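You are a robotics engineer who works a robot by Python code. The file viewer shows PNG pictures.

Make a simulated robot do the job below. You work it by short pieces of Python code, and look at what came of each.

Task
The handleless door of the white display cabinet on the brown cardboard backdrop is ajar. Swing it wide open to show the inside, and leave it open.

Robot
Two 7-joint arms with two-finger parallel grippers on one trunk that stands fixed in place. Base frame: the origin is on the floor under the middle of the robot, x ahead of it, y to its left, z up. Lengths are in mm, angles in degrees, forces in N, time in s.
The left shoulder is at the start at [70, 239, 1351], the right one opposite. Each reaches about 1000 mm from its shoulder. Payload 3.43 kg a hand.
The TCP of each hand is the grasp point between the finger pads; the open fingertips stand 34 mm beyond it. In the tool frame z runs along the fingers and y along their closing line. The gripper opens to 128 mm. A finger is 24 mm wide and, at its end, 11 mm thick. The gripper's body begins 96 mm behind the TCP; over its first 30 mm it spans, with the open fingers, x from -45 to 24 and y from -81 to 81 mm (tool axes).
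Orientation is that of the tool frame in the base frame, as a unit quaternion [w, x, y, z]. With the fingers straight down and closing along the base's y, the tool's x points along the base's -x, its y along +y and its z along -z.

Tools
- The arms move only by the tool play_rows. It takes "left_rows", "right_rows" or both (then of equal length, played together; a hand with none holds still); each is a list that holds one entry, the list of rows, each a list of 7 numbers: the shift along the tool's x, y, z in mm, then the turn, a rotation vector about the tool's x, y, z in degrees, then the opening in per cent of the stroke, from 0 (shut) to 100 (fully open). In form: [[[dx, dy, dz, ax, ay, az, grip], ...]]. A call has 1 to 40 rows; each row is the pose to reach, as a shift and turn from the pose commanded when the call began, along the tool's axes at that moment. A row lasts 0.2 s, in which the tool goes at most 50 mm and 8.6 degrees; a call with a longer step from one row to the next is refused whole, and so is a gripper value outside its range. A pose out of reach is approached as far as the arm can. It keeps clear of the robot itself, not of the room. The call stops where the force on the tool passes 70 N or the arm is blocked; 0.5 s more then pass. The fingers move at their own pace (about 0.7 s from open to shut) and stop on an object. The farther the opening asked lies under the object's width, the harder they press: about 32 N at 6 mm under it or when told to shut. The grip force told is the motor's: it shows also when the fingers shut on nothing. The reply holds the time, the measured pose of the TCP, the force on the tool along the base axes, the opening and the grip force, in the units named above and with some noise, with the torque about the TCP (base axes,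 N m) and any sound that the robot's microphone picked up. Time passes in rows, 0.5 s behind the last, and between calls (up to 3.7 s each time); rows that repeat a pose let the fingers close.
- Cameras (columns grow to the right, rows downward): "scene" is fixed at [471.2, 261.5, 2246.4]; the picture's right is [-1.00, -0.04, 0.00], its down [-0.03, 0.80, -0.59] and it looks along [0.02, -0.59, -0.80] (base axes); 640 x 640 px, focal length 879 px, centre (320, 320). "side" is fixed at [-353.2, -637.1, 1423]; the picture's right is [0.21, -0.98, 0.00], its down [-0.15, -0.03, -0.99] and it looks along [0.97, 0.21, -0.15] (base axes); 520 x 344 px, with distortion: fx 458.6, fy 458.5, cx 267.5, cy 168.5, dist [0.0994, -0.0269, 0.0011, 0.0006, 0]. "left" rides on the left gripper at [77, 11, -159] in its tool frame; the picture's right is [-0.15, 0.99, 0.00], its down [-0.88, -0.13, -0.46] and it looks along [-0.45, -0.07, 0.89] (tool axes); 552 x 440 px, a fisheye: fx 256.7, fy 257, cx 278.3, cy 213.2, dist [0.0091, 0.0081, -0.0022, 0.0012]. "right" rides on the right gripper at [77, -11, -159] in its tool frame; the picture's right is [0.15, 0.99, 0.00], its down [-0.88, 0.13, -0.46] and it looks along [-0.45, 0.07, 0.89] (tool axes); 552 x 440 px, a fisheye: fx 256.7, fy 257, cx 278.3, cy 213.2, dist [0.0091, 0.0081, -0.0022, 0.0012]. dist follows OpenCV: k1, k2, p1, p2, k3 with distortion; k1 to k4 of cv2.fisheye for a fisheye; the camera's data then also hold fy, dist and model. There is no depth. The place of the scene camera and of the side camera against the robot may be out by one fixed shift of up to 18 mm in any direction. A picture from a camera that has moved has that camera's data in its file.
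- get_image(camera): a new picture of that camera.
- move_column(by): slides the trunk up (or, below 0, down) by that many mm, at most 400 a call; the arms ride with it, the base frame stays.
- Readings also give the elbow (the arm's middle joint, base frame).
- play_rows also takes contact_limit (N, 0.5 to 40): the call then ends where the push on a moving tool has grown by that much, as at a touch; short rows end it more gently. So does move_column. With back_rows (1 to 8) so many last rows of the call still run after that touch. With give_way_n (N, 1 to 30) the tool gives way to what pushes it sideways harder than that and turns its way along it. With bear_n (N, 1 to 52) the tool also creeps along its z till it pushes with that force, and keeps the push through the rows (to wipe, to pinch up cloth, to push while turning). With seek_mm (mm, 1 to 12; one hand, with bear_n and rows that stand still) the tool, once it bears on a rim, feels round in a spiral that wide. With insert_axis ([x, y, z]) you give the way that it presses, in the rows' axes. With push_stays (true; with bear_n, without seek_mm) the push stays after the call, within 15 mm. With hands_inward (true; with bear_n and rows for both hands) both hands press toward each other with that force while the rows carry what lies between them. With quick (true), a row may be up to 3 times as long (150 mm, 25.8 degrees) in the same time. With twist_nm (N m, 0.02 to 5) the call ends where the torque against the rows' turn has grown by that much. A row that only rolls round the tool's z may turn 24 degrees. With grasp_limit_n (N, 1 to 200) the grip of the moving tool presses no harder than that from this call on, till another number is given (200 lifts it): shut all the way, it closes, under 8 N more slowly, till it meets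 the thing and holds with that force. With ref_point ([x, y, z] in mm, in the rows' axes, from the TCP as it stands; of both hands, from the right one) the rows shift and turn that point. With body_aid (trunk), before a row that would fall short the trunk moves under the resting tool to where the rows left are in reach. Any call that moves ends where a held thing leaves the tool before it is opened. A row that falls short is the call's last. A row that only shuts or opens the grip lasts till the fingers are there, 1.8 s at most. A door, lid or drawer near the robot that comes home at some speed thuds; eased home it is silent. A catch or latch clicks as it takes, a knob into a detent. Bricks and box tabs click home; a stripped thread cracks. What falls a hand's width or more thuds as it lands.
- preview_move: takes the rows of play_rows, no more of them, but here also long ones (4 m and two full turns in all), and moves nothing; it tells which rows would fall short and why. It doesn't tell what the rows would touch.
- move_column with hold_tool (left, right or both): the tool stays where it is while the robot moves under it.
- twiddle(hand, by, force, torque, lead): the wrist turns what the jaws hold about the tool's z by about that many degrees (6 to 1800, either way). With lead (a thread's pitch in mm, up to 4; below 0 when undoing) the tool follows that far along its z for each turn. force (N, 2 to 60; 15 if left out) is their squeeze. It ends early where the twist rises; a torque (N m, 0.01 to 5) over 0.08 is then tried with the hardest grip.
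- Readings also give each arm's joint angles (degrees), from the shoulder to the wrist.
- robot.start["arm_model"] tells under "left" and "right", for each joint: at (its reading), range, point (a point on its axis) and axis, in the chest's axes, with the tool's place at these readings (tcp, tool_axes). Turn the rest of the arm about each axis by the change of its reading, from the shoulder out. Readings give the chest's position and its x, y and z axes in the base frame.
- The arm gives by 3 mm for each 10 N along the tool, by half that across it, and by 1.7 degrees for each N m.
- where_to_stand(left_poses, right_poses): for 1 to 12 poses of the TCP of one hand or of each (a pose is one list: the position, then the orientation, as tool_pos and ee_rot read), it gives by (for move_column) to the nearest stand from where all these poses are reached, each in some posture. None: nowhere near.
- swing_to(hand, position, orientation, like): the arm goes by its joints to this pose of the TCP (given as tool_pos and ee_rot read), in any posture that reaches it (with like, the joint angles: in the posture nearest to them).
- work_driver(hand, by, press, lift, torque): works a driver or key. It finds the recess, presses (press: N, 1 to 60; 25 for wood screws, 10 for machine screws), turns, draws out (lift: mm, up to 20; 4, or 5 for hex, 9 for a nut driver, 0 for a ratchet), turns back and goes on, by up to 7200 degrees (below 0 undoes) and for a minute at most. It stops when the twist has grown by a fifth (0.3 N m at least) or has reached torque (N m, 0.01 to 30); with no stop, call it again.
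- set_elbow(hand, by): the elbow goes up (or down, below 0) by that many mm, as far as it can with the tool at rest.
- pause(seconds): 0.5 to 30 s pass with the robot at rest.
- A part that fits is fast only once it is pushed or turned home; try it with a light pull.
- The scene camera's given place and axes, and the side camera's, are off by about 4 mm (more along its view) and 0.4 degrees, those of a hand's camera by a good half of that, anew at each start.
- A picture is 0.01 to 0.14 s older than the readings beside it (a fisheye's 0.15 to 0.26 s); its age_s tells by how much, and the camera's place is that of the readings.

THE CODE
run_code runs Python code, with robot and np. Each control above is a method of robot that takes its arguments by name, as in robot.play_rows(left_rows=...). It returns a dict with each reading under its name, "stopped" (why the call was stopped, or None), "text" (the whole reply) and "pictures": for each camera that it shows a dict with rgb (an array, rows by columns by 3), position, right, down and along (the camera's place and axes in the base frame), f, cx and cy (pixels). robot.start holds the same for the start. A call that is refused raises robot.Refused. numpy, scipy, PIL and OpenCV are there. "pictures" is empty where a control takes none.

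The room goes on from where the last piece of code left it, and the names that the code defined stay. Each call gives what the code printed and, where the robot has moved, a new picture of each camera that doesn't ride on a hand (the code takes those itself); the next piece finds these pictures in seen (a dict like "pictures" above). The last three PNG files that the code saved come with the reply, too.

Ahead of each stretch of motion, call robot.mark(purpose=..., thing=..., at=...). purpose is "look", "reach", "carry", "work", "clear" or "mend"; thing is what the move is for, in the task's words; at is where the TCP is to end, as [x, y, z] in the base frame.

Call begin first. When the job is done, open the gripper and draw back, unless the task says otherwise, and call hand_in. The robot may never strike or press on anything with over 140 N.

Request:
begin()

```text
The code runs in /workdir/runs/start0.
time_s: 0.0
left_tool_pos: [521.6, -39.5, 1351.1]
left_ee_rot: [-0.001, -0.001, 1.0, 0.0]
left_wrist_force: [0.0, -0.9, 0.0]
left_wrist_torque: [0.01, 0.02, -0.01]
left_opening: 128.0
left_grasp_force: 0.1
left_joint angles: [119.5, 11.3, -91.7, 93.3, -61.1, 92.3, -97.7]
left_elbow: [441.8, 291.4, 1558.3]
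right_tool_pos: [213.7, -668.5, 1304.4]
right_ee_rot: [-0.001, 0.0, 1.0, 0.001]
right_wrist_force: [-0.3, -0.3, -0.2]
right_wrist_torque: [0.0, 0.02, -0.01]
right_opening: 127.9
right_grasp_force: 0.1
right_joint angles: [113.7, 19.2, 70.4, 112.0, 65.3, 91.7, 44.5]
right_elbow: [427.6, -409.6, 1518.6]
trunk travel left (down, up): [-832.0, 108.0]
chest position: [4.8, -2.1, 1351.0]
chest axes: [[1.0, 0.0002, -0.0037], [-0.0002, 1.0, 0.0016], [0.0037, -0.0016, 1.0]]
at 0 s; pictures: scene, side
```

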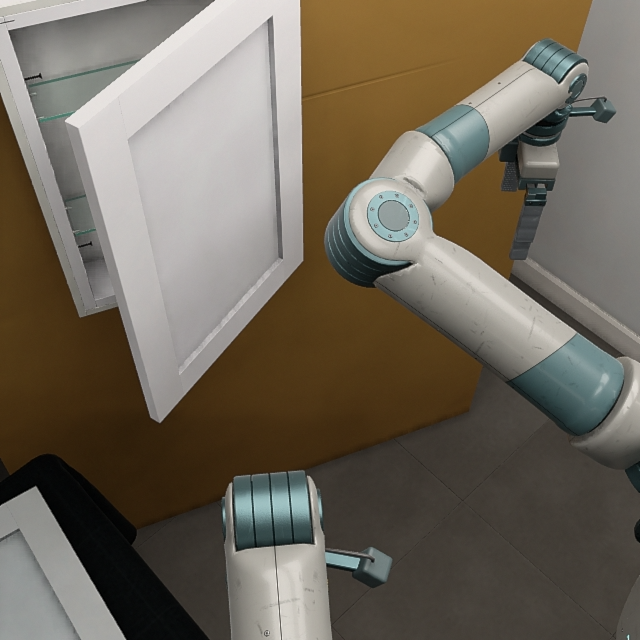

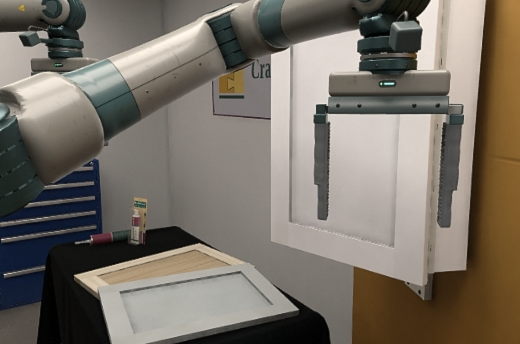

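```python
from PIL import Image
import json
print(robot.start.keys())
print(robot.start['arm_model'])
P={}
for c in ['scene','side','left','right']:
    r=robot.get_image(camera=c)
    p=r['pictures'][c]; P[c]=p
    print(c,{k:v for k,v in p.items() if k!='rgb'})
    im=Image.fromarray(p['rgb']); im=im.resize((im.width*2,im.height*2),Image.LANCZOS); im.save(f'{c}0.png')
```

```text
dict_keys(['stopped', 'text', 'time_s', 'left_tool_pos', 'left_ee_rot', 'left_wrist_force', 'left_wrist_torque', 'left_opening', 'left_grasp_force', 'left_joint angles', 'left_elbow', 'right_tool_pos', 'right_ee_rot', 'right_wrist_force', 'right_wrist_torque', 'right_opening', 'right_grasp_force', 'right_joint angles', 'right_elbow', 'trunk travel left (down, up)', 'chest position', 'chest axes', 'pictures', 'arm_model'])
{'left': {'at': [119.46, 11.29, -91.7, 93.32, -61.1, 92.33, -97.7], 'range': [[-66.0, 170.0], [-23.0, 147.0], [-147.0, 147.0], [2.0, 144.0], [-164.0, 164.0], [-115.0, 115.0], [-172.0, 172.0]], 'point': [[64.9, 165.5, 0.3], [64.9, 241.7, 0.2], [174.4, 266.9, 62.6], [436.0, 293.8, 210.4], [478.7, 191.8, 231.2], [509.6, -34.8, 241.3], [510.0, -34.9, 186.3]], 'axis': [[0.0, -1.0, 0.0016], [-0.4951, 0.0014, 0.8689], [-0.8521, -0.1965, -0.4852], [0.4898, 0.0277, -0.8714], [-0.1351, 0.9898, -0.0444], [0.9908, 0.1355, 0.0066], [-0.0071, 0.0029, 1.0]], 'slides': [False, False, False, False, False, False, False], 'tcp': [511.2, -35.5, 5.3], 'tool_axes': [[-1.0, -0.0015, -0.0071], [-0.0014, 1.0, -0.0029], [0.0071, -0.0029, -1.0]]}, 'right': {'at': [113.66, 19.22, 70.39, 112.02, 65.3, 91.66, 44.54], 'range': [[-66.0, 170.0], [-23.0, 147.0], [-147.0, 147.0], [2.0, 144.0], [-164.0, 164.0], [-115.0, 115.0], [-172.0, 172.0]], 'point': [[64.9, -161.1, 0.9], [64.9, -237.2, 1.0], [175.9, -279.4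, 50.2], [421.2, -407.0, 170.9], [365.4, -503.3, 187.5], [202.3, -663.8, 193.5], [202.7, -663.9, 138.5]], 'axis': [[0.0, -1.0, 0.0016], [0.4048, -0.0015, -0.9144], [0.8635, -0.3285, 0.3828], [0.2803, -0.3183, -0.9056], [-0.7125, -0.7012, 0.0259], [0.7015, -0.7127, 0.0062], [0.0065, -0.0023, -1.0]], 'slides': [False, False, False, False, False, False, False], 'tcp': [203.8, -664.4, -42.5], 'tool_axes': [[-1.0, -0.0001, -0.0065], [-0.0001, 1.0, -0.0023], [0.0065, -0.0023, -1.0]]}}
scene {'position': array([ 471.2,  261.5, 2246.4]), 'right': array([-0.9992, -0.04  ,  0.    ]), 'down': array([-0.0322,  0.8035, -0.5944]), 'along': array([ 0.0238, -0.5939, -0.8042]), 'f': 879.2, 'cx': 320.0, 'cy': 320.0, 'age_s': 0.042}
side {'position': array([-353.2, -637.1, 1423. ]), 'right': array([ 0.213, -0.977,  0.   ]), 'down': array([-0.1464, -0.0319, -0.9887]), 'along': array([ 0.966 ,  0.2106, -0.1498]), 'f': 458.6, 'cx': 267.5, 'cy': 168.5, 'fy': 458.5, 'dist': array([ 0.0994, -0.0269,  0.0011,  0.0006,  0.    ]), 'model': 'radial', 'age_s': 0.025}
left {'position': array([ 445.8,  -28.4, 1512.5]), 'right': array([1.441e-01, 9.896e-01, 2.000e-04]), 'down': array([ 0.8811, -0.1284,  0.4552]), 'along': array([ 0.4505, -0.0654, -0.8904]), 'f': 256.7, 'cx': 278.3, 'cy': 213.2, 'fy': 257.0, 'dist': array([ 0.0091,  0.0081, -0.0022,  0.0012]), 'model': 'fisheye', 'age_s': 0.259}
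right {'position': array([ 136.8, -679.9, 1462.9]), 'right': array([-1.474e-01,  9.891e-01,  8.000e-04]), 'down': array([0.8809, 0.131 , 0.4548]), 'along': array([ 0.4497,  0.0677, -0.8906]), 'f': 256.7, 'cx': 278.3, 'cy': 213.2, 'fy': 257.0, 'dist': array([ 0.0091,  0.0081, -0.0022,  0.0012]), 'model': 'fisheye', 'age_s': 0.188}
at 0 s; pictures: side0.png, left0.png, right0.png
```

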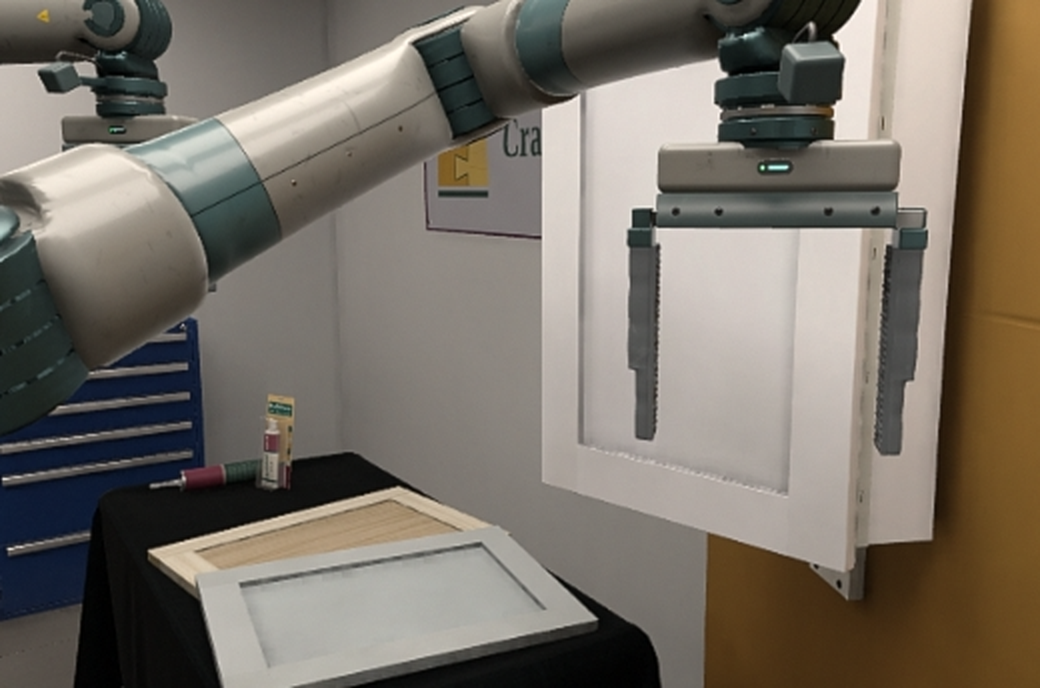

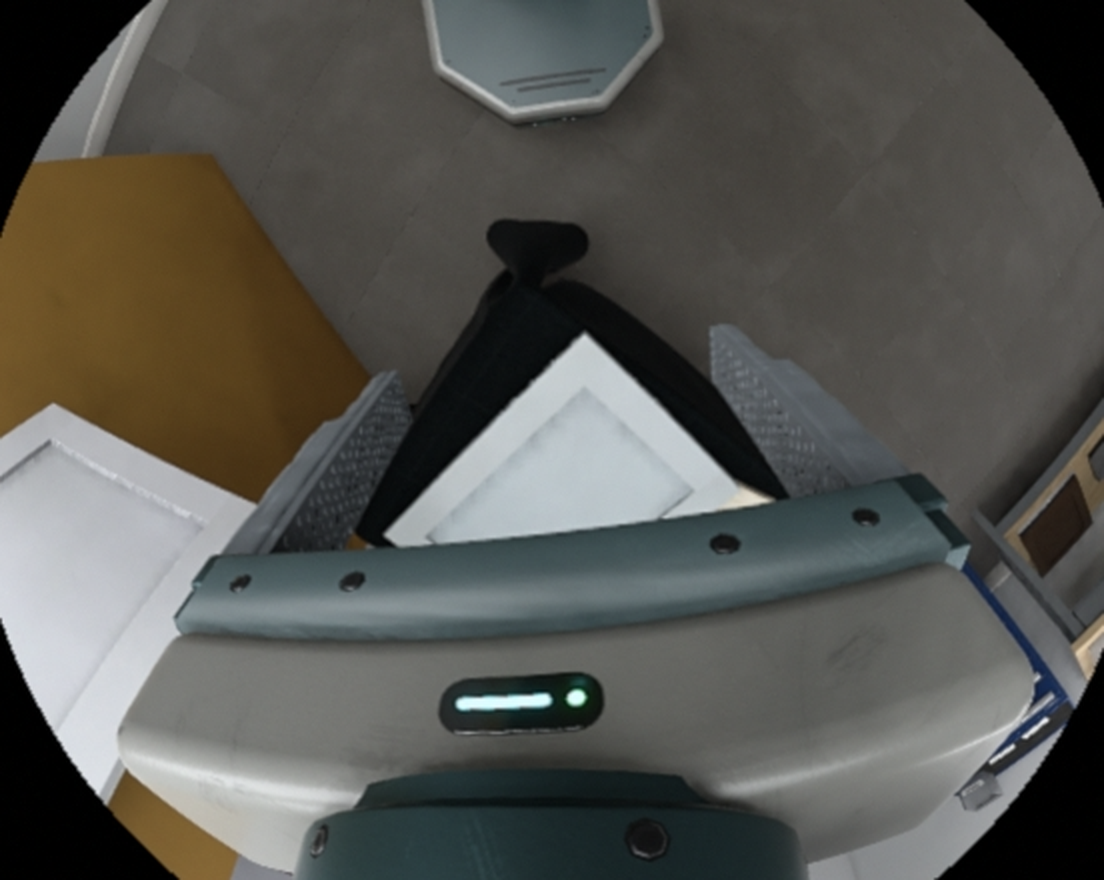

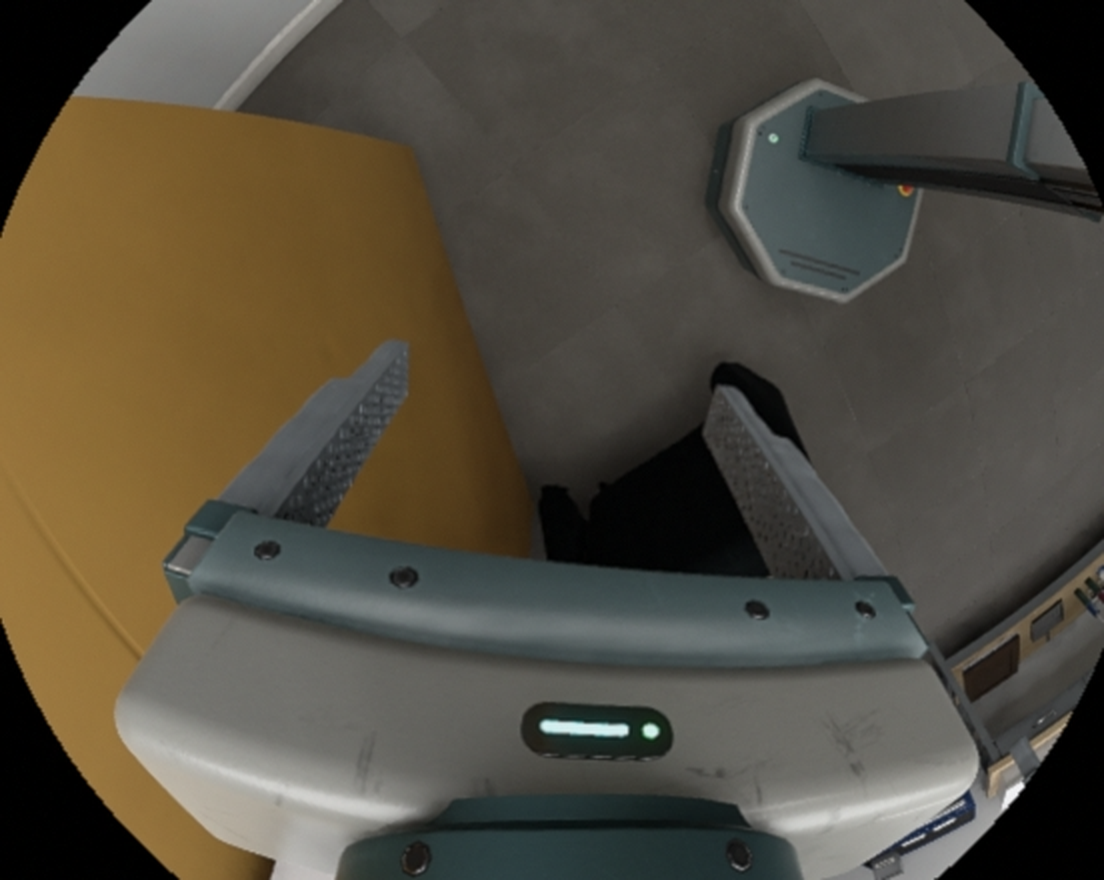

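View /workdir/runs/start0/scene0.png

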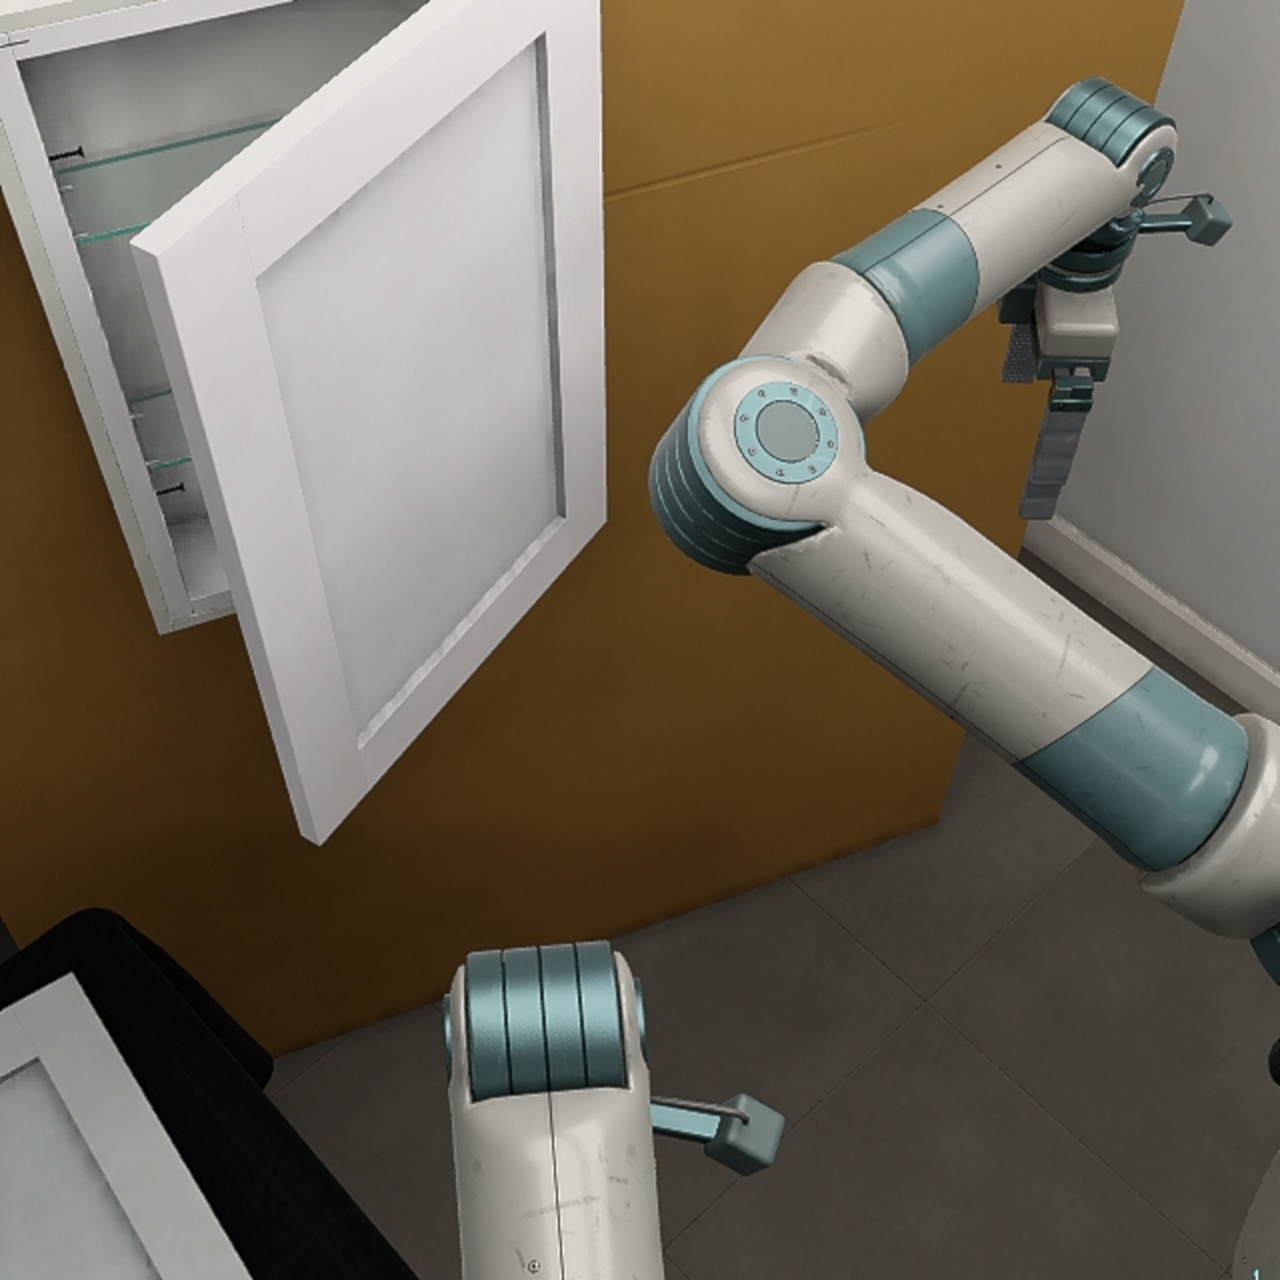

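```python
import cv2
def ray(p,u,v):
    K=np.array([[p['f'],0,p['cx']],[0,p.get('fy',p['f']),p['cy']],[0,0,1.]])
    pt=np.array([[[u,v]]],float)
    m=p.get('model')
    if m=='fisheye': x,y=cv2.fisheye.undistortPoints(pt,K,np.array(p['dist'],float))[0,0]
    elif m=='radial': x,y=cv2.undistortPoints(pt,K,np.array(p['dist'],float))[0,0]
    else: x,y=(u-p['cx'])/p['f'],(v-p['cy'])/p['f']
    d=x*np.array(p['right'])+y*np.array(p['down'])+np.array(p['along'])
    return np.array(p['position'],float),d/np.linalg.norm(d)
def proj(p,X):
    X=np.atleast_2d(np.array(X,float))-p['position']
    Xc=np.stack([X@p['right'],X@p['down'],X@p['along']],1)
    K=np.array([[p['f'],0,p['cx']],[0,p.get('fy',p['f']),p['cy']],[0,0,1.]])
    m=p.get('model')
    if m=='fisheye': return cv2.fisheye.projectPoints(Xc[None],np.zeros(3),np.zeros(3),K,np.array(p['dist'],float))[0][0]
    return cv2.projectPoints(Xc,np.zeros(3),np.zeros(3),K,np.array(p['dist'],float) if m else np.zeros(5))[0][:,0]
def tri(*rs):
    A=np.zeros((3,3));b=np.zeros(3)
    for o,d in rs:
        M=np.eye(3)-np.outer(d,d);A+=M;b+=M@o
    X=np.linalg.solve(A,b)
    return X,[round(float(np.linalg.norm(np.cross(X-o,d))),1) for o,d in rs]
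def onz(r,z):
    o,d=r; return o+d*(z-o[2])/d[2]
def crop(p,box,s,name):
    im=Image.fromarray(p['rgb']).crop(box); im=im.resize((im.width*s,im.height*s),Image.BICUBIC); im.save(name)
np.set_printoptions(precision=1,suppress=True)
print('free bottom',tri(ray(P['scene'],160,422.5),ray(P['side'],271.3,241.3)))
print('hinge bottom',tri(ray(P['scene'],303,260.5),ray(P['side'],422.5,286),ray(P['left'],26.3,201.8)))
print('hinge bottom',tri(ray(P['scene'],303,260.5),ray(P['side'],422.5,286)))
print('panel bottom free',tri(ray(P['scene'],179.5,374.5),ray(P['side'],289.3,222),ray(P['left'],104,260.5)))
print('panel bottom hinge',tri(ray(P['scene'],283,258),ray(P['side'],394.5,247.5),ray(P['left'],25,220)))
crop(P['side'],(380,200,500,320),8,'a.png')
crop(P['scene'],(0,0,160,160),6,'b.png')
crop(P['scene'],(50,270,210,430),6,'c.png')
```

```text
free bottom (array([ 744.7, -406.3, 1066. ]), [1.5, 1.5])
hinge bottom (array([ 537.5, -744. , 1067.6]), [6.2, 1.7, 5.1])
hinge bottom (array([ 541.9, -744.2, 1064.1]), [2.8, 2.8])
panel bottom free (array([ 707.3, -458.9, 1128.8]), [7.5, 1.4, 7.2])
panel bottom hinge (array([ 568.5, -693.6, 1129. ]), [4.0, 1.2, 3.3])
at 0 s; pictures: a.png, b.png, c.png
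```

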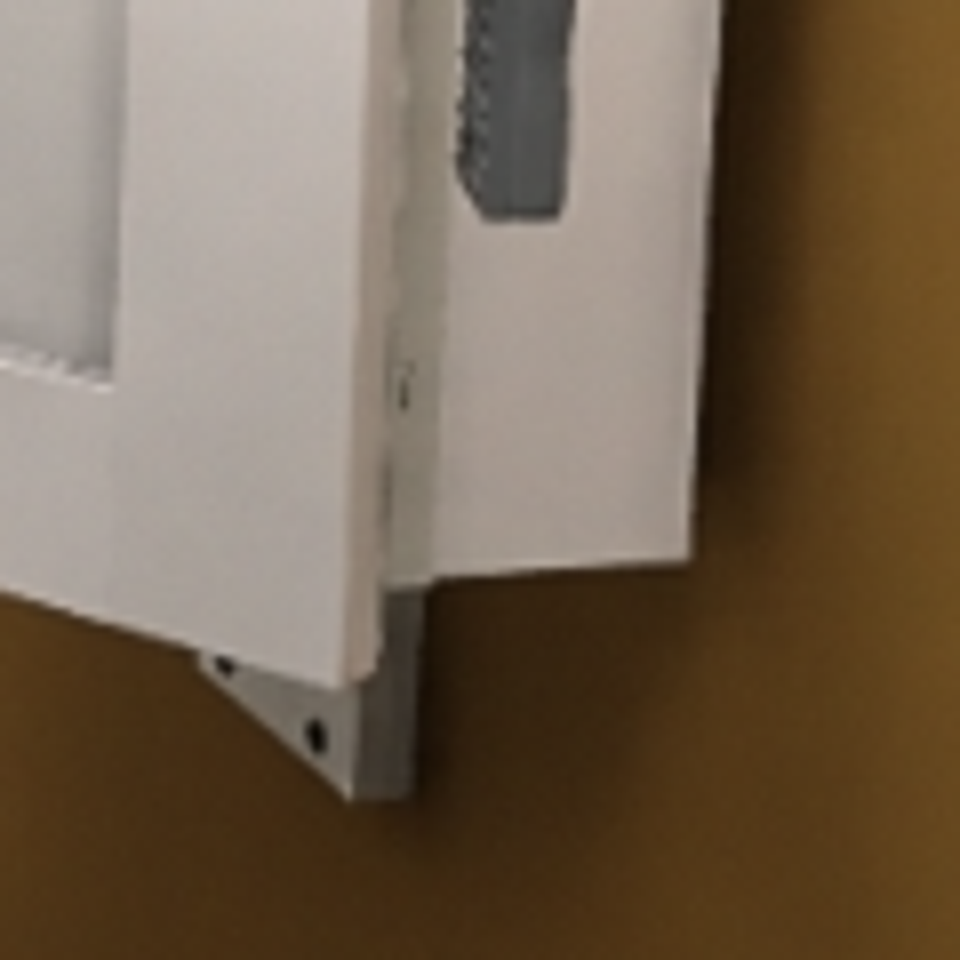

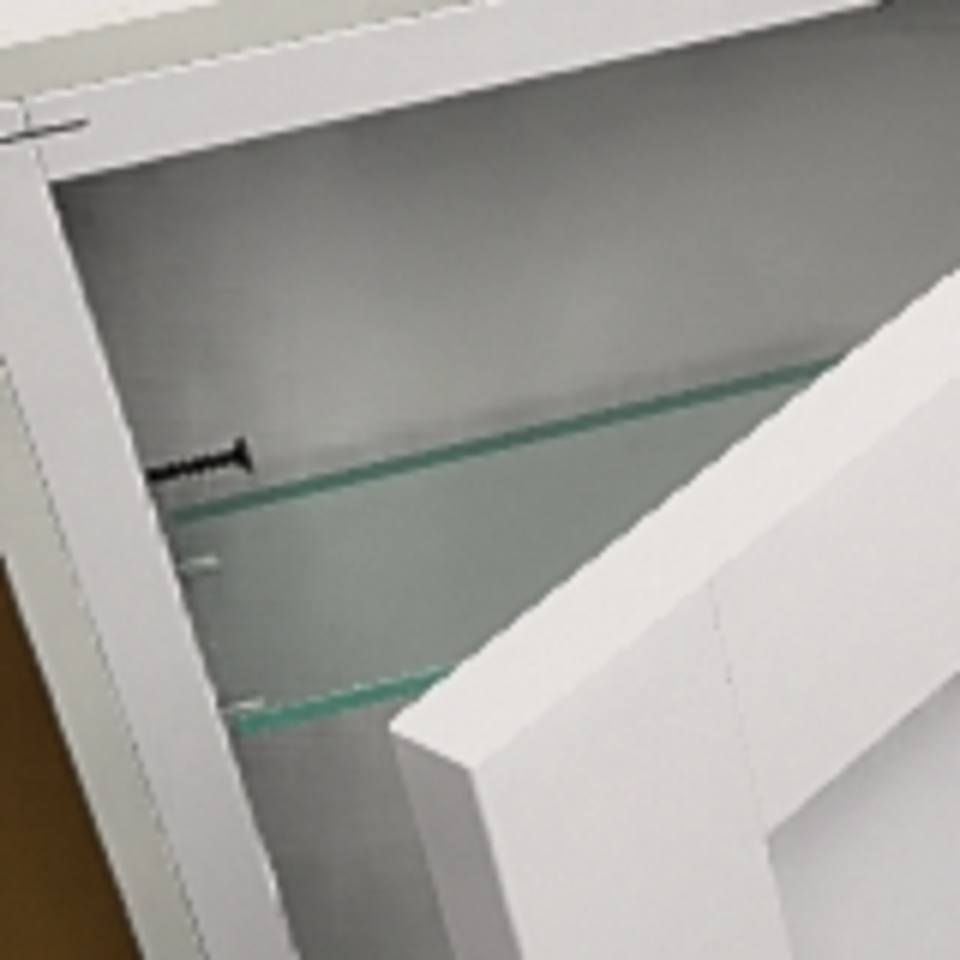

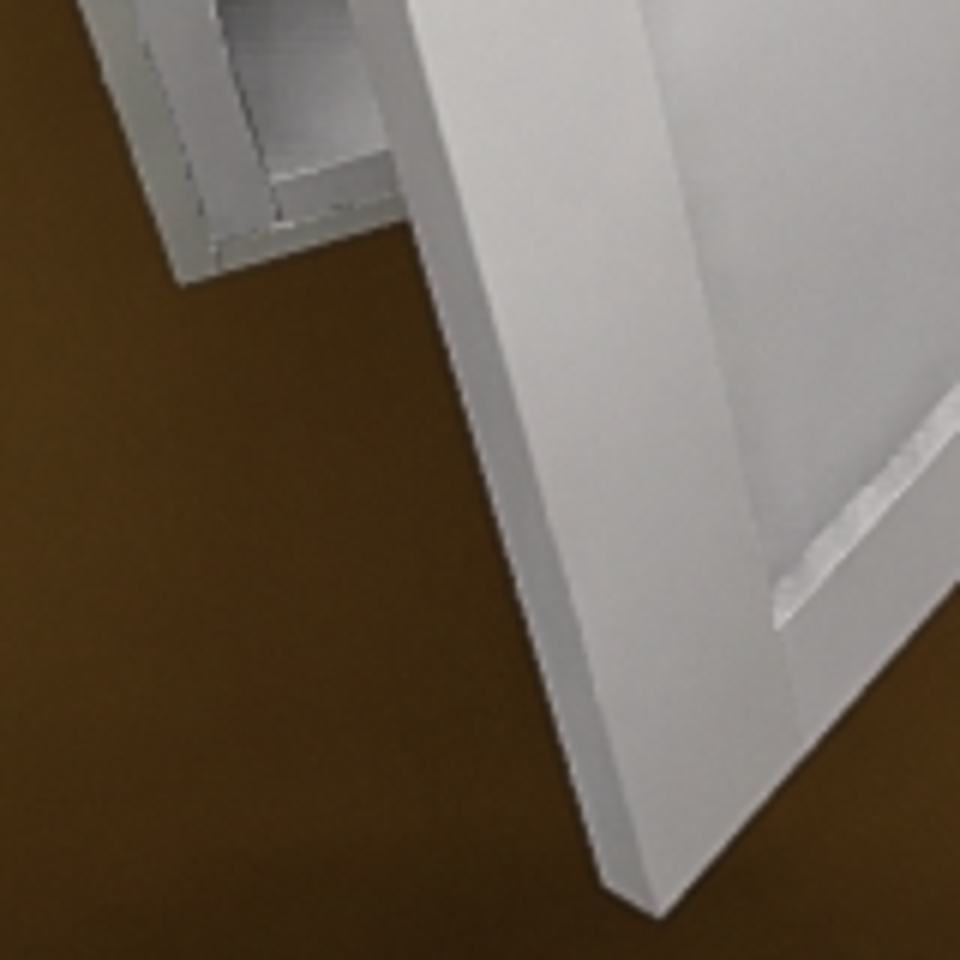

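```python
S=P['scene'];D=P['side']
def atxy(r,xy):
    o,d=r; t=np.dot(np.array(xy)-o[:2],d[:2])/np.dot(d[:2],d[:2]); return o+t*d
ft=atxy(ray(S,470/6-.5,768/6-.5),[744.7,-406.3]);print('top free outer',ft)
print('top free inner',onz(ray(S,390/6-.5,725/6-.5),ft[2]))
print('top inner along',onz(ray(S,960/6-.5,268/6-.5),ft[2]),onz(ray(S,215,0),ft[2]))
print('bot free inner',onz(ray(S,50+603/6-.5,270+885/6-.5),1066),'outer',onz(ray(S,50+660/6-.5,270+920/6-.5),1066))
for z in (1066,1075,1085):
    print(z,'cab corner',onz(ray(S,50+180/6-.5,270+288/6-.5),z),onz(ray(S,50+408/6-.5,270+220/6-.5),z))
    print('  side',onz(ray(D,380+385/8-.5,200+590/8-.5),z),onz(ray(D,380+690/8-.5,200+560/8-.5),z))
print('floor line',onz(ray(S,137,528),0),onz(ray(S,468,411),0))
print('floor corner R',onz(ray(P['right'],206,73),0),onz(ray(P['right'],266,250),0),'L',onz(ray(P['left'],106.5,77),0),onz(ray(P['left'],185,188),0))
print('frame top dir',onz(ray(S,50/6,183/6),1600),onz(ray(S,880/6,5/6),1600))
print('table door corner',tri(ray(S,36.5,486.5),ray(D,298.5,311),ray(P['left'],192,268)))
# check cameras with the right finger tips
for X in ([213.7,-668.5+69,1304.4-34],[213.7,-668.5-69,1304.4-34]):
    print(proj(S,X)*2,proj(D,X)*2,proj(P['right'],X)*2)
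```

```text
top free outer [ 741.1 -407.7 1651.9]
top free inner [ 756.8 -417.9 1651.9]
top inner along [ 679.4 -545.6 1651.9] [ 627.8 -630.  1651.9]
bot free inner [ 760.9 -413.7 1066. ] outer [ 744.7 -404.  1066. ]
1066 cab corner [ 908.4 -599.3 1066. ] [ 849.1 -625.6 1066. ]
  side [ 613.1 -763.8 1066. ] [ 655.3 -843.2 1066. ]
1075 cab corner [ 905.  -592.8 1075. ] [ 846.2 -618.8 1075. ]
  side [ 588.8 -760.6 1075. ] [ 629.9 -838.  1075. ]
1085 cab corner [ 901.3 -585.5 1085. ] [ 843.  -611.3 1085. ]
  side [ 561.7 -757.1 1085. ] [ 601.7 -832.3 1085. ]
floor line [1004.2 -678.8    0. ] [   87.9 -1081.2     0. ]
floor corner R [   72.7 -1093.4     0. ] [1172.1 -611.     0. ] L [   78.8 -1091.7    -0. ] [ 938.  -721.2    0. ]
frame top dir [ 884.  -635.4 1600. ] [ 726.6 -702.7 1600. ]
table door corner (array([1018.1, -441.8,  759.6]), [8.7, 3.7, 11.3])
[[1037.6  499.1]] [[668.8 443.2]] [[716.5 404.6]]
[[1020.9  365.4]] [[906.8 457.9]] [[389.6 359.6]]
at 0 s; pictures: none, as the robot has not moved
```

```python
from scipy.spatial.transform import Rotation as Rot, Slerp
from scipy.optimize import least_squares
AM=robot.start['arm_model']['right']
def fk(q,chest,axes=np.eye(3),M=AM):
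    R=np.eye(3);t=np.zeros(3);pts=[]
    for i in range(7):
        p=np.array(M['point'][i]);a=np.array(M['axis'][i]);a=a/np.linalg.norm(a)
        pts.append(R@p+t)
        Ri=Rot.from_rotvec(a*np.radians(q[i]-M['at'][i])).as_matrix()
        t=t+R@(p-Ri@p);R=R@Ri
    tcp=R@np.array(M['tcp'])+t
    A=np.array(axes).T
    return A@tcp+chest,A@R@np.array(M['tool_axes']).T,np.array(pts)@A.T+chest
ch=np.array(robot.start['chest position']);cax=robot.start['chest axes']
q0=np.array(AM['at'])
print(fk(q0,ch,cax))
for e in (2,10,20,30,40,50,60,90,144):
    q=q0.copy();q[3]=e;_,_,pt=fk(q,ch,cax);print(e,np.linalg.norm(pt[5]-pt[1]).round())
crop(S,(490,170,570,270),9,'a.png');crop(D,(300,160,480,240),6,'b.png');crop(P['left'],(0,180,160,420),4,'c.png')
r=robot.preview_move(right_rows=[[[-200,100,-300,0,0,-30,100]]]);print(r)
print('wall',onz(ray(S,512,273),0),onz(ray(S,639,358),0))
```

```text
(array([ 208.6, -666.4, 1306.7]), array([[-1., -0.,  0.],
       [-0.,  1., -0.],
       [-0., -0., -1.]]), array([[  69.7, -163.2, 1351.4],
       [  69.8, -239.3, 1351.4],
       [ 180.9, -281.5, 1400.1],
       [ 426.7, -409.3, 1519.7],
       [ 371. , -505.6, 1536.3],
       [ 207.9, -666.2, 1542.7],
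       [ 208.1, -666.2, 1487.7]]))
2 766.0
10 768.0
20 765.0
30 756.0
40 742.0
50 722.0
60 697.0
90 591.0
144 311.0
{'stopped': None, 'text': 'every row is in reach', 'every row is in reach': '', 'pictures': {}}
wall [  -89.2 -1616.      0. ] [ -449.5 -1291.4     0. ]
at 0 s; pictures: scene, side, a.png, b.png, c.png
```

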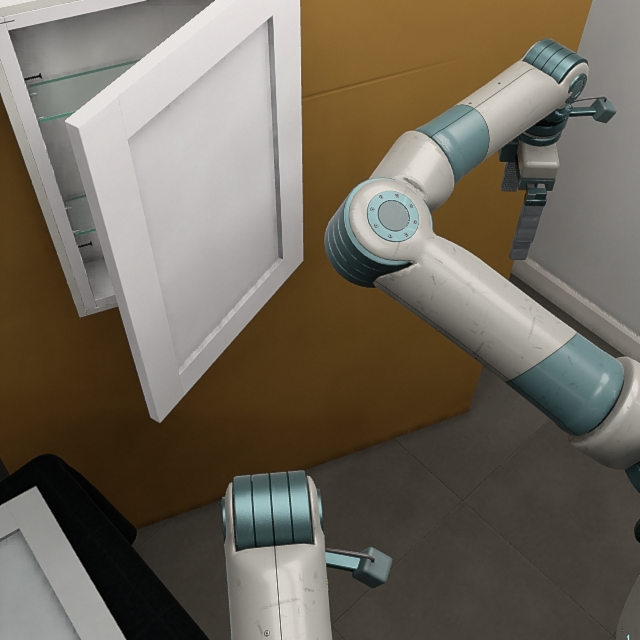

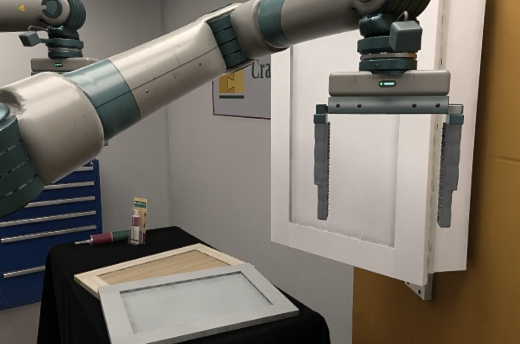

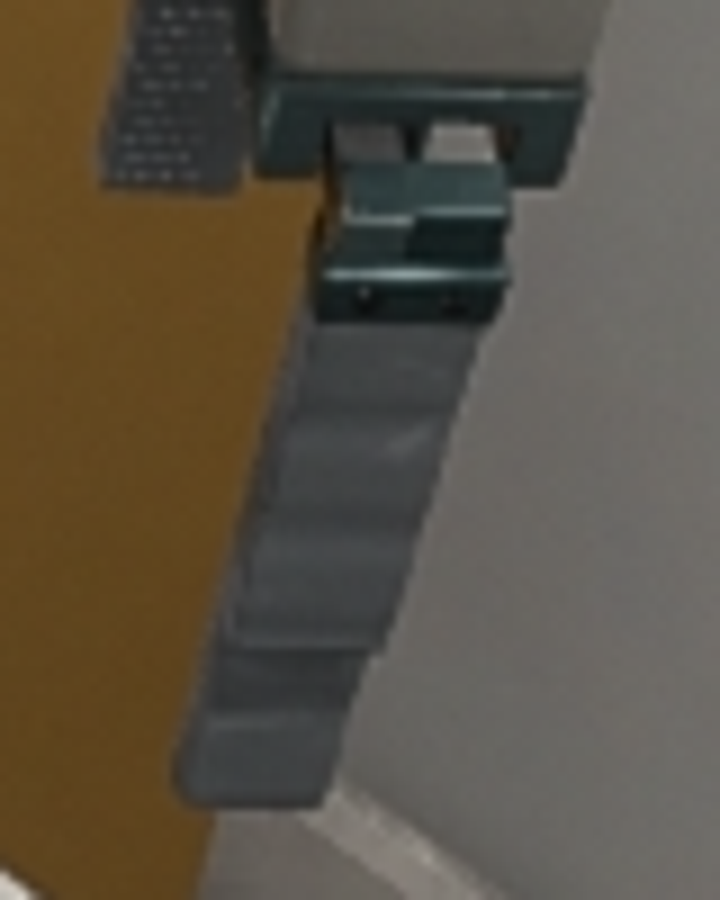

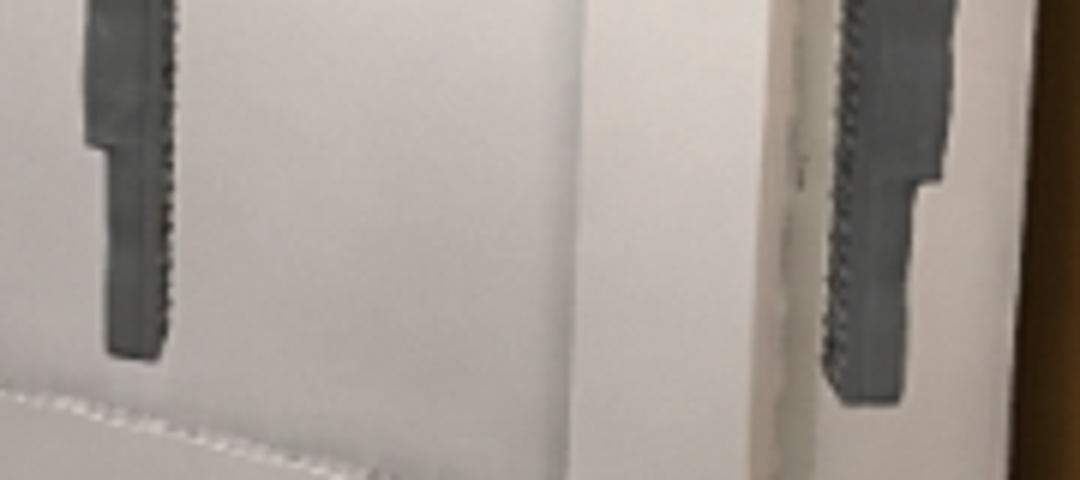

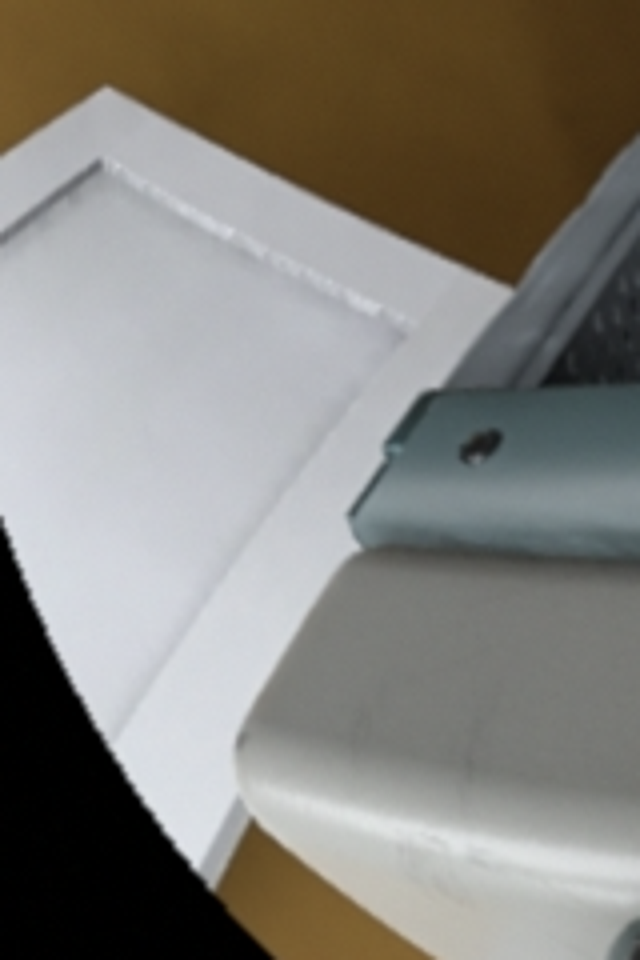

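```python
T=np.array([213.7,-668.5,1304.4])
known=[('scene',T+[0,75,-34],(490+258/9-.5,170+808/9-.5)),('scene',T+[0,-64,-34],(490+172/9-.5,170+192/9-.5)),
       ('side',T+[-11,70.5,-34],(300+133/6-.5,160+360/6-.5)),('side',T+[-11,-70.5,-34],(300+872/6-.5,160+406/6-.5))]
obs={'fb':[('scene',(159.6,422.8)),('side',(270.8,241))],
     'hb':[('scene',(302.7,260)),('side',(422.3,285.8)),('left',(26.2,201))],
     'pf':[('scene',(179,374.5)),('side',(289,221.7)),('left',(103.5,260.8))],
     'ph':[('scene',(282.7,257.7)),('side',(394,248)),('left',(25,219))]}
X0={'fb':[745,-406,1066],'hb':[542,-744,1066],'pf':[707,-459,1129],'ph':[568,-693,1129]}
def adj(p,dp,rv):
    q=dict(p);R=Rot.from_rotvec(np.radians(rv)).as_matrix()
    q['position']=p['position']+dp
    for k in('right','down','along'):q[k]=R@p[k]
    return q
def cams(x): return {'scene':adj(P['scene'],x[:3]+x[3:6],x[6:9]),'side':adj(P['side'],x[:3]+x[9:12],x[12:15]),'left':adj(P['left'],x[15:18],x[18:21])}
def res(x):
    C=cams(x);r=[x[:3]/12,x[3:6]/3,x[6:9]/.25,x[9:12]/3,x[12:15]/.25,x[15:18]/1.5,x[18:21]/.15]
    for c,X,uv in known:r.append((proj(C[c],X)[0]-uv)/.8)
    for i,k in enumerate(obs):
        for c,uv in obs[k]:r.append((proj(C[c],x[21+3*i:24+3*i])[0]-uv)/.6)
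    r.append([x[23]-x[26],x[29]-x[32]])
    return np.concatenate(r)
sol=least_squares(res,np.r_[np.zeros(21),np.concatenate([X0[k] for k in obs])].astype(float),diff_step=None)
x=sol.x;C=cams(x);print(x[:21],sol.cost);print(x[21:].reshape(-1,3))
Sc,Dc=C['scene'],C['side']
fb,hb=x[21:24],x[24:27]
ft=atxy(ray(Sc,470/6-.5,768/6-.5),fb[:2]);print(ft,onz(ray(Sc,390/6-.5,725/6-.5),ft[2]))
print('dir',np.degrees(np.arctan2(*(fb-hb)[1::-1])),np.linalg.norm(fb-hb))
```

```text
[  0.5 -13.6  -4.5  -0.7  -1.1  -0.7  -0.1   0.1  -0.2   0.7   0.3   0.4
  -0.    0.1   0.    0.8   0.3   0.4  -0.   -0.1   0.1] 4.295122930098516
[[ 739.8 -420.4 1063.4]
 [ 536.3 -757.5 1063.2]
 [ 708.7 -471.  1124.2]
 [ 567.  -707.1 1124.2]]
[ 737.  -421.6 1649.7] [ 752.6 -431.7 1649.7]
dir 58.87432083802244 393.69765218296357
at 0 s; pictures: none, as the robot has not moved
```

```python
H=np.array([552.,-765.,1650.]);Z=np.array([0,0,1.]);PHI0=58.9
def un(phi):
    a=np.radians(phi);return np.array([np.cos(a),np.sin(a),0]),np.array([-np.sin(a),np.cos(a),0])
def dpose(phi,t,g,r=350,zc=-5,H=H):
    u,n=un(phi);t=np.radians(t)
    z=-Z*np.cos(t)-n*np.sin(t);y=n*np.cos(t)-Z*np.sin(t)
    return H+r*u+g/2*y-zc*z,np.stack([np.cross(y,z),y,z],1)
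def q2R(q):return Rot.from_quat([q[1],q[2],q[3],q[0]]).as_matrix()
def R2q(R):
    q=Rot.from_matrix(R).as_quat();return [float(q[3]),*map(float,q[:3])]
def mkrows(p0,R0,poses):
    return [[*map(float,R0.T@(p-p0)),*map(float,np.degrees(Rot.from_matrix(R0.T@R).as_rotvec())),float(g/128*100)] for p,R,g in poses]
def ik(q,p,R,ch):
    q=q.copy()
    for _ in range(30):
        def e(q):
            a,b,_=fk(q,ch,cax);return np.r_[(p-a)/300,Rot.from_matrix(R@b.T).as_rotvec()]
        e0=e(q)
        if np.linalg.norm(e0)<1e-4:break
        J=np.stack([(e0-e(q+np.eye(7)[i]*.01))/.01 for i in range(7)],1)
        q+=np.linalg.pinv(J)@e0
    return q
def doordist(X,phi):
    u,n=un(phi);d=X-H;l=np.array([d@u,d@n,d[2]])
    return np.linalg.norm(l-np.clip(l,[0,0,-587],[394,19,0]))
def armclear(pts,phi):
    return min(doordist(a+(b-a)*s,phi) for a,b in((pts[1],pts[3]),(pts[3],pts[5])) for s in np.linspace(0,1,12))
def approach(p0,R0,N=19):
    p1,R1=dpose(PHI0,22,66,zc=62)
    c1=p0+[60,50,200];c2=p1+[-190,-10,45]
    sl=Slerp([0,1],Rot.from_matrix([R0,R1]));out=[]
    for i in range(1,N+1):
        s=i/N;s=.35*s+.65*(3*s*s-2*s**3)
        out.append(((1-s)**3*p0+3*s*(1-s)**2*c1+3*s*s*(1-s)*c2+s**3*p1,sl(s).as_matrix(),128+(80-128)*min(1,s*1.5)))
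    return out
ch1=ch+[0,0,100]
p0,R0,_=fk(q0,ch1,cax);R0=Rot.from_matrix(R0).as_matrix()
q=q0.copy()
for p,R,g in approach(p0,R0):
    q=ik(q,p,R,ch1);pts=fk(q,ch1,cax)[2]
    print(p,q.round(),pts[3].round(),round(armclear(pts,PHI0)),[round(doordist(p+R@[0,s*(g/2+5),34],PHI0)) for s in(-1,1)])
print()
for phi in np.linspace(PHI0,155,13):
    p,R=dpose(phi,22*(155-phi)/(155-PHI0),48);q=ik(q,p,R,ch1);pts=fk(q,ch1,cax)[2]
    print(round(phi),p,q.round(),pts[3].round(),round(armclear(pts,phi)))
ps=[dpose(PHI0,22,66,zc=62),dpose(PHI0,22,48),dpose(110,10,40),dpose(150,0,30)]
print(robot.where_to_stand(right_poses=[[*map(float,p),*R2q(R)] for p,R in ps])['text'])
```

```text
[ 213.1 -662.7 1420.7] [115.  18.  69. 112.  64.  92.  44.] [ 427. -401. 1628.] 276 [322, 362]
[ 220.4 -656.7 1440.2] [116.  16.  67. 111.  63.  93.  43.] [ 426. -389. 1639.] 283 [312, 359]
[ 231.1 -648.4 1463.9] [117.  14.  66. 110.  61.  95.  43.] [ 426. -372. 1651.] 291 [300, 354]
[ 245.6 -637.3 1490.7] [119.  11.  64. 109.  60.  97.  43.] [ 426. -352. 1664.] 303 [285, 348]
[ 264.3 -623.4 1519.5] [120.   8.  62. 107.  59.  99.  43.] [ 425. -328. 1676.] 317 [266, 340]
[ 287.5 -607.  1549.1] [121.   4.  61. 105.  58. 101.  43.] [ 424. -301. 1686.] 331 [247, 329]
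[ 314.9 -588.4 1578.3] [122.   1.  60. 102.  57. 104.  45.] [ 422. -274. 1694.] 341 [228, 315]
[ 346.2 -568.3 1606. ] [123.  -3.  60.  99.  58. 107.  46.] [ 420. -248. 1700.] 347 [210, 297]
[ 380.7 -547.4 1631.3] [124.  -6.  60.  95.  59. 109.  49.] [ 418. -226. 1703.] 351 [190, 278]
[ 417.6 -526.6 1653.4] [124.  -8.  60.  90.  62. 112.  52.] [ 416. -207. 1704.] 352 [169, 255]
[ 455.8 -506.9 1671.6] [124. -10.  61.  85.  65. 113.  55.] [ 414. -193. 1705.] 351 [147, 231]
[ 494.4 -489.  1685.6] [124. -11.  62.  80.  68. 114.  59.] [ 413. -185. 1704.] 347 [124, 205]
[ 532.  -473.5 1695.5] [124. -12.  63.  74.  72. 115.  62.] [ 413. -182. 1704.] 340 [101, 181]
[ 567.7 -461.  1701.4] [124. -12.  64.  68.  75. 114.  65.] [ 413. -182. 1703.] 331 [79, 156]
[ 600.5 -451.5 1703.7] [124. -11.  66.  63.  78. 113.  68.] [ 415. -186. 1702.] 321 [60, 133]
[ 629.5 -444.8 1703.3] [124. -10.  67.  58.  81. 112.  70.] [ 417. -193. 1701.] 310 [45, 111]
[ 653.9 -440.7 1701.1] [124.  -9.  68.  54.  83. 110.  72.] [ 419. -201. 1699.] 298 [36, 91]
[ 673.2 -438.5 1698. ] [123.  -8.  69.  50.  85. 109.  74.] [ 421. -209. 1697.] 288 [33, 75]
[ 686.7 -437.5 1695.1] [123.  -7.  70.  47.  86. 108.  75.] [ 422. -215. 1696.] 281 [30, 64]

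59 [ 715.3 -454.8 1636.4] [118.  -8.  71.  51.  88. 103.  73.] [ 444. -213. 1661.] 219
67 [ 670.1 -434.9 1637. ] [119. -13.  71.  64.  86. 107.  57.] [ 438. -176. 1664.] 214
75 [ 622.6 -421.5 1637.7] [120. -16.  70.  74.  82. 111.  42.] [ 430. -152. 1669.] 204
83 [ 573.7 -415.  1638.4] [121. -18.  69.  82.  78. 115.  27.] [ 421. -139. 1677.] 191
91 [ 524.3 -415.4 1639.1] [123. -18.  69.  88.  72. 117.  12.] [ 413. -134. 1688.] 181
99 [ 475.6 -422.7 1639.8] [125. -18.  68.  92.  65. 118.  -3.] [ 403. -138. 1703.] 175
107 [ 428.3 -436.8 1640.5] [128. -16.  69.  96.  58. 117. -18.] [ 392. -148. 1721.] 176
115 [ 383.6 -457.3 1641.2] [132. -14.  69.  97.  51. 114. -31.] [ 378. -164. 1741.] 182
123 [ 342.1 -484.  1642. ] [135. -11.  71.  98.  45. 111. -43.] [ 362. -185. 1762.] 190
131 [ 304.8 -516.1 1642.7] [139.  -8.  72.  97.  41. 107. -54.] [ 344. -212. 1781.] 200
139 [ 272.4 -553.1 1643.5] [142.  -4.  73.  95.  37. 103. -63.] [ 324. -242. 1797.] 210
147 [ 245.5 -594.3 1644.2] [146.   1.  74.  91.  34.  99. -71.] [ 304. -276. 1810.] 217
155 [ 224.6 -638.8 1645. ] [149.   5.  76.  86.  32.  96. -78.] [ 282. -312. 1818.] 222
by: 100.0
at 0 s; pictures: scene, side
```

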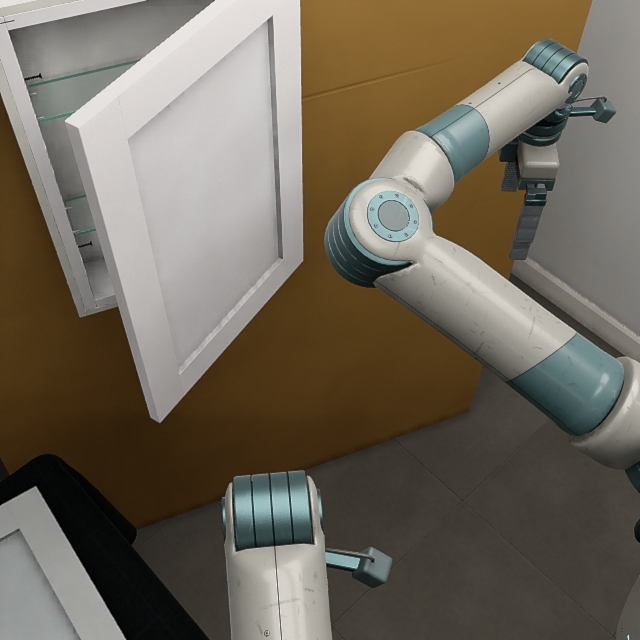

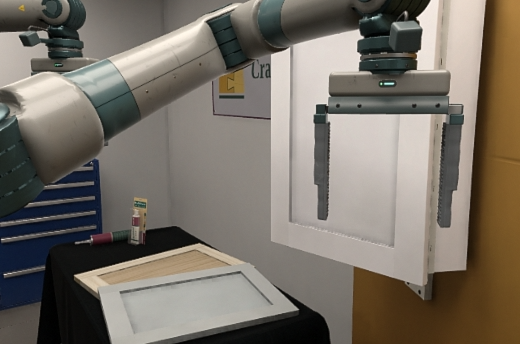

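```python
LW=np.array([516,-37,1692.]);LC=np.array([446,-28,1612.])
qs=np.array([118,-8,71,51,88,103,73.])
for r in(250,280,310,350):
  for t0,t1,pit in((25,25,0),(25,10,0),(25,15,15),(22,22,10)):
    q=qs.copy();o=[]
    for phi in np.linspace(PHI0,155,13):
        s=(phi-PHI0)/(155-PHI0)
        p,R=dpose(phi,t0+(t1-t0)*s,48,r=r);R=R@Rot.from_rotvec([0,np.radians(pit*min(1,2*s)),0]).as_matrix()
        q=ik(q,p,R,ch1);pts=fk(q,ch1,cax)[2]
        o.append([q[1],q[3],-q[5],armclear(pts,phi),np.linalg.norm(pts[3]-LW),np.linalg.norm(pts[3]-LC)])
    print(r,t0,t1,pit,np.min(o,0).round())
```

```text
250 25 25 0 [  -9.   61. -123.  136.  191.  193.]
250 25 10 0 [  -8.   61. -116.  134.  197.  200.]
250 25 15 15 [ -12.   61. -109.  144.  171.  172.]
250 22 22 10 [ -10.   57. -116.  142.  181.  183.]
280 25 25 0 [ -12.   60. -120.  148.  169.  169.]
280 25 10 0 [ -11.   60. -116.  147.  175.  176.]
280 25 15 15 [ -15.   60. -107.  157.  150.  146.]
280 22 22 10 [ -14.   56. -114.  155.  160.  157.]
310 25 25 0 [ -16.   59. -118.  159.  150.  145.]
310 25 10 0 [ -15.   59. -116.  159.  155.  152.]
310 25 15 15 [ -19.   59. -107.  172.  134.  122.]
310 22 22 10 [ -18.   54. -112.  168.  142.  133.]
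350 25 25 0 [ -20.   56. -116.  176.  130.  115.]
350 25 10 0 [ -19.   56. -116.  176.  134.  122.]
350 25 15 15 [ -24.   56. -107.  191.  121.   94.]
350 22 22 10 [ -23.   51. -110.  186.  125.  103.]
at 0 s; pictures: none, as the robot has not moved
```

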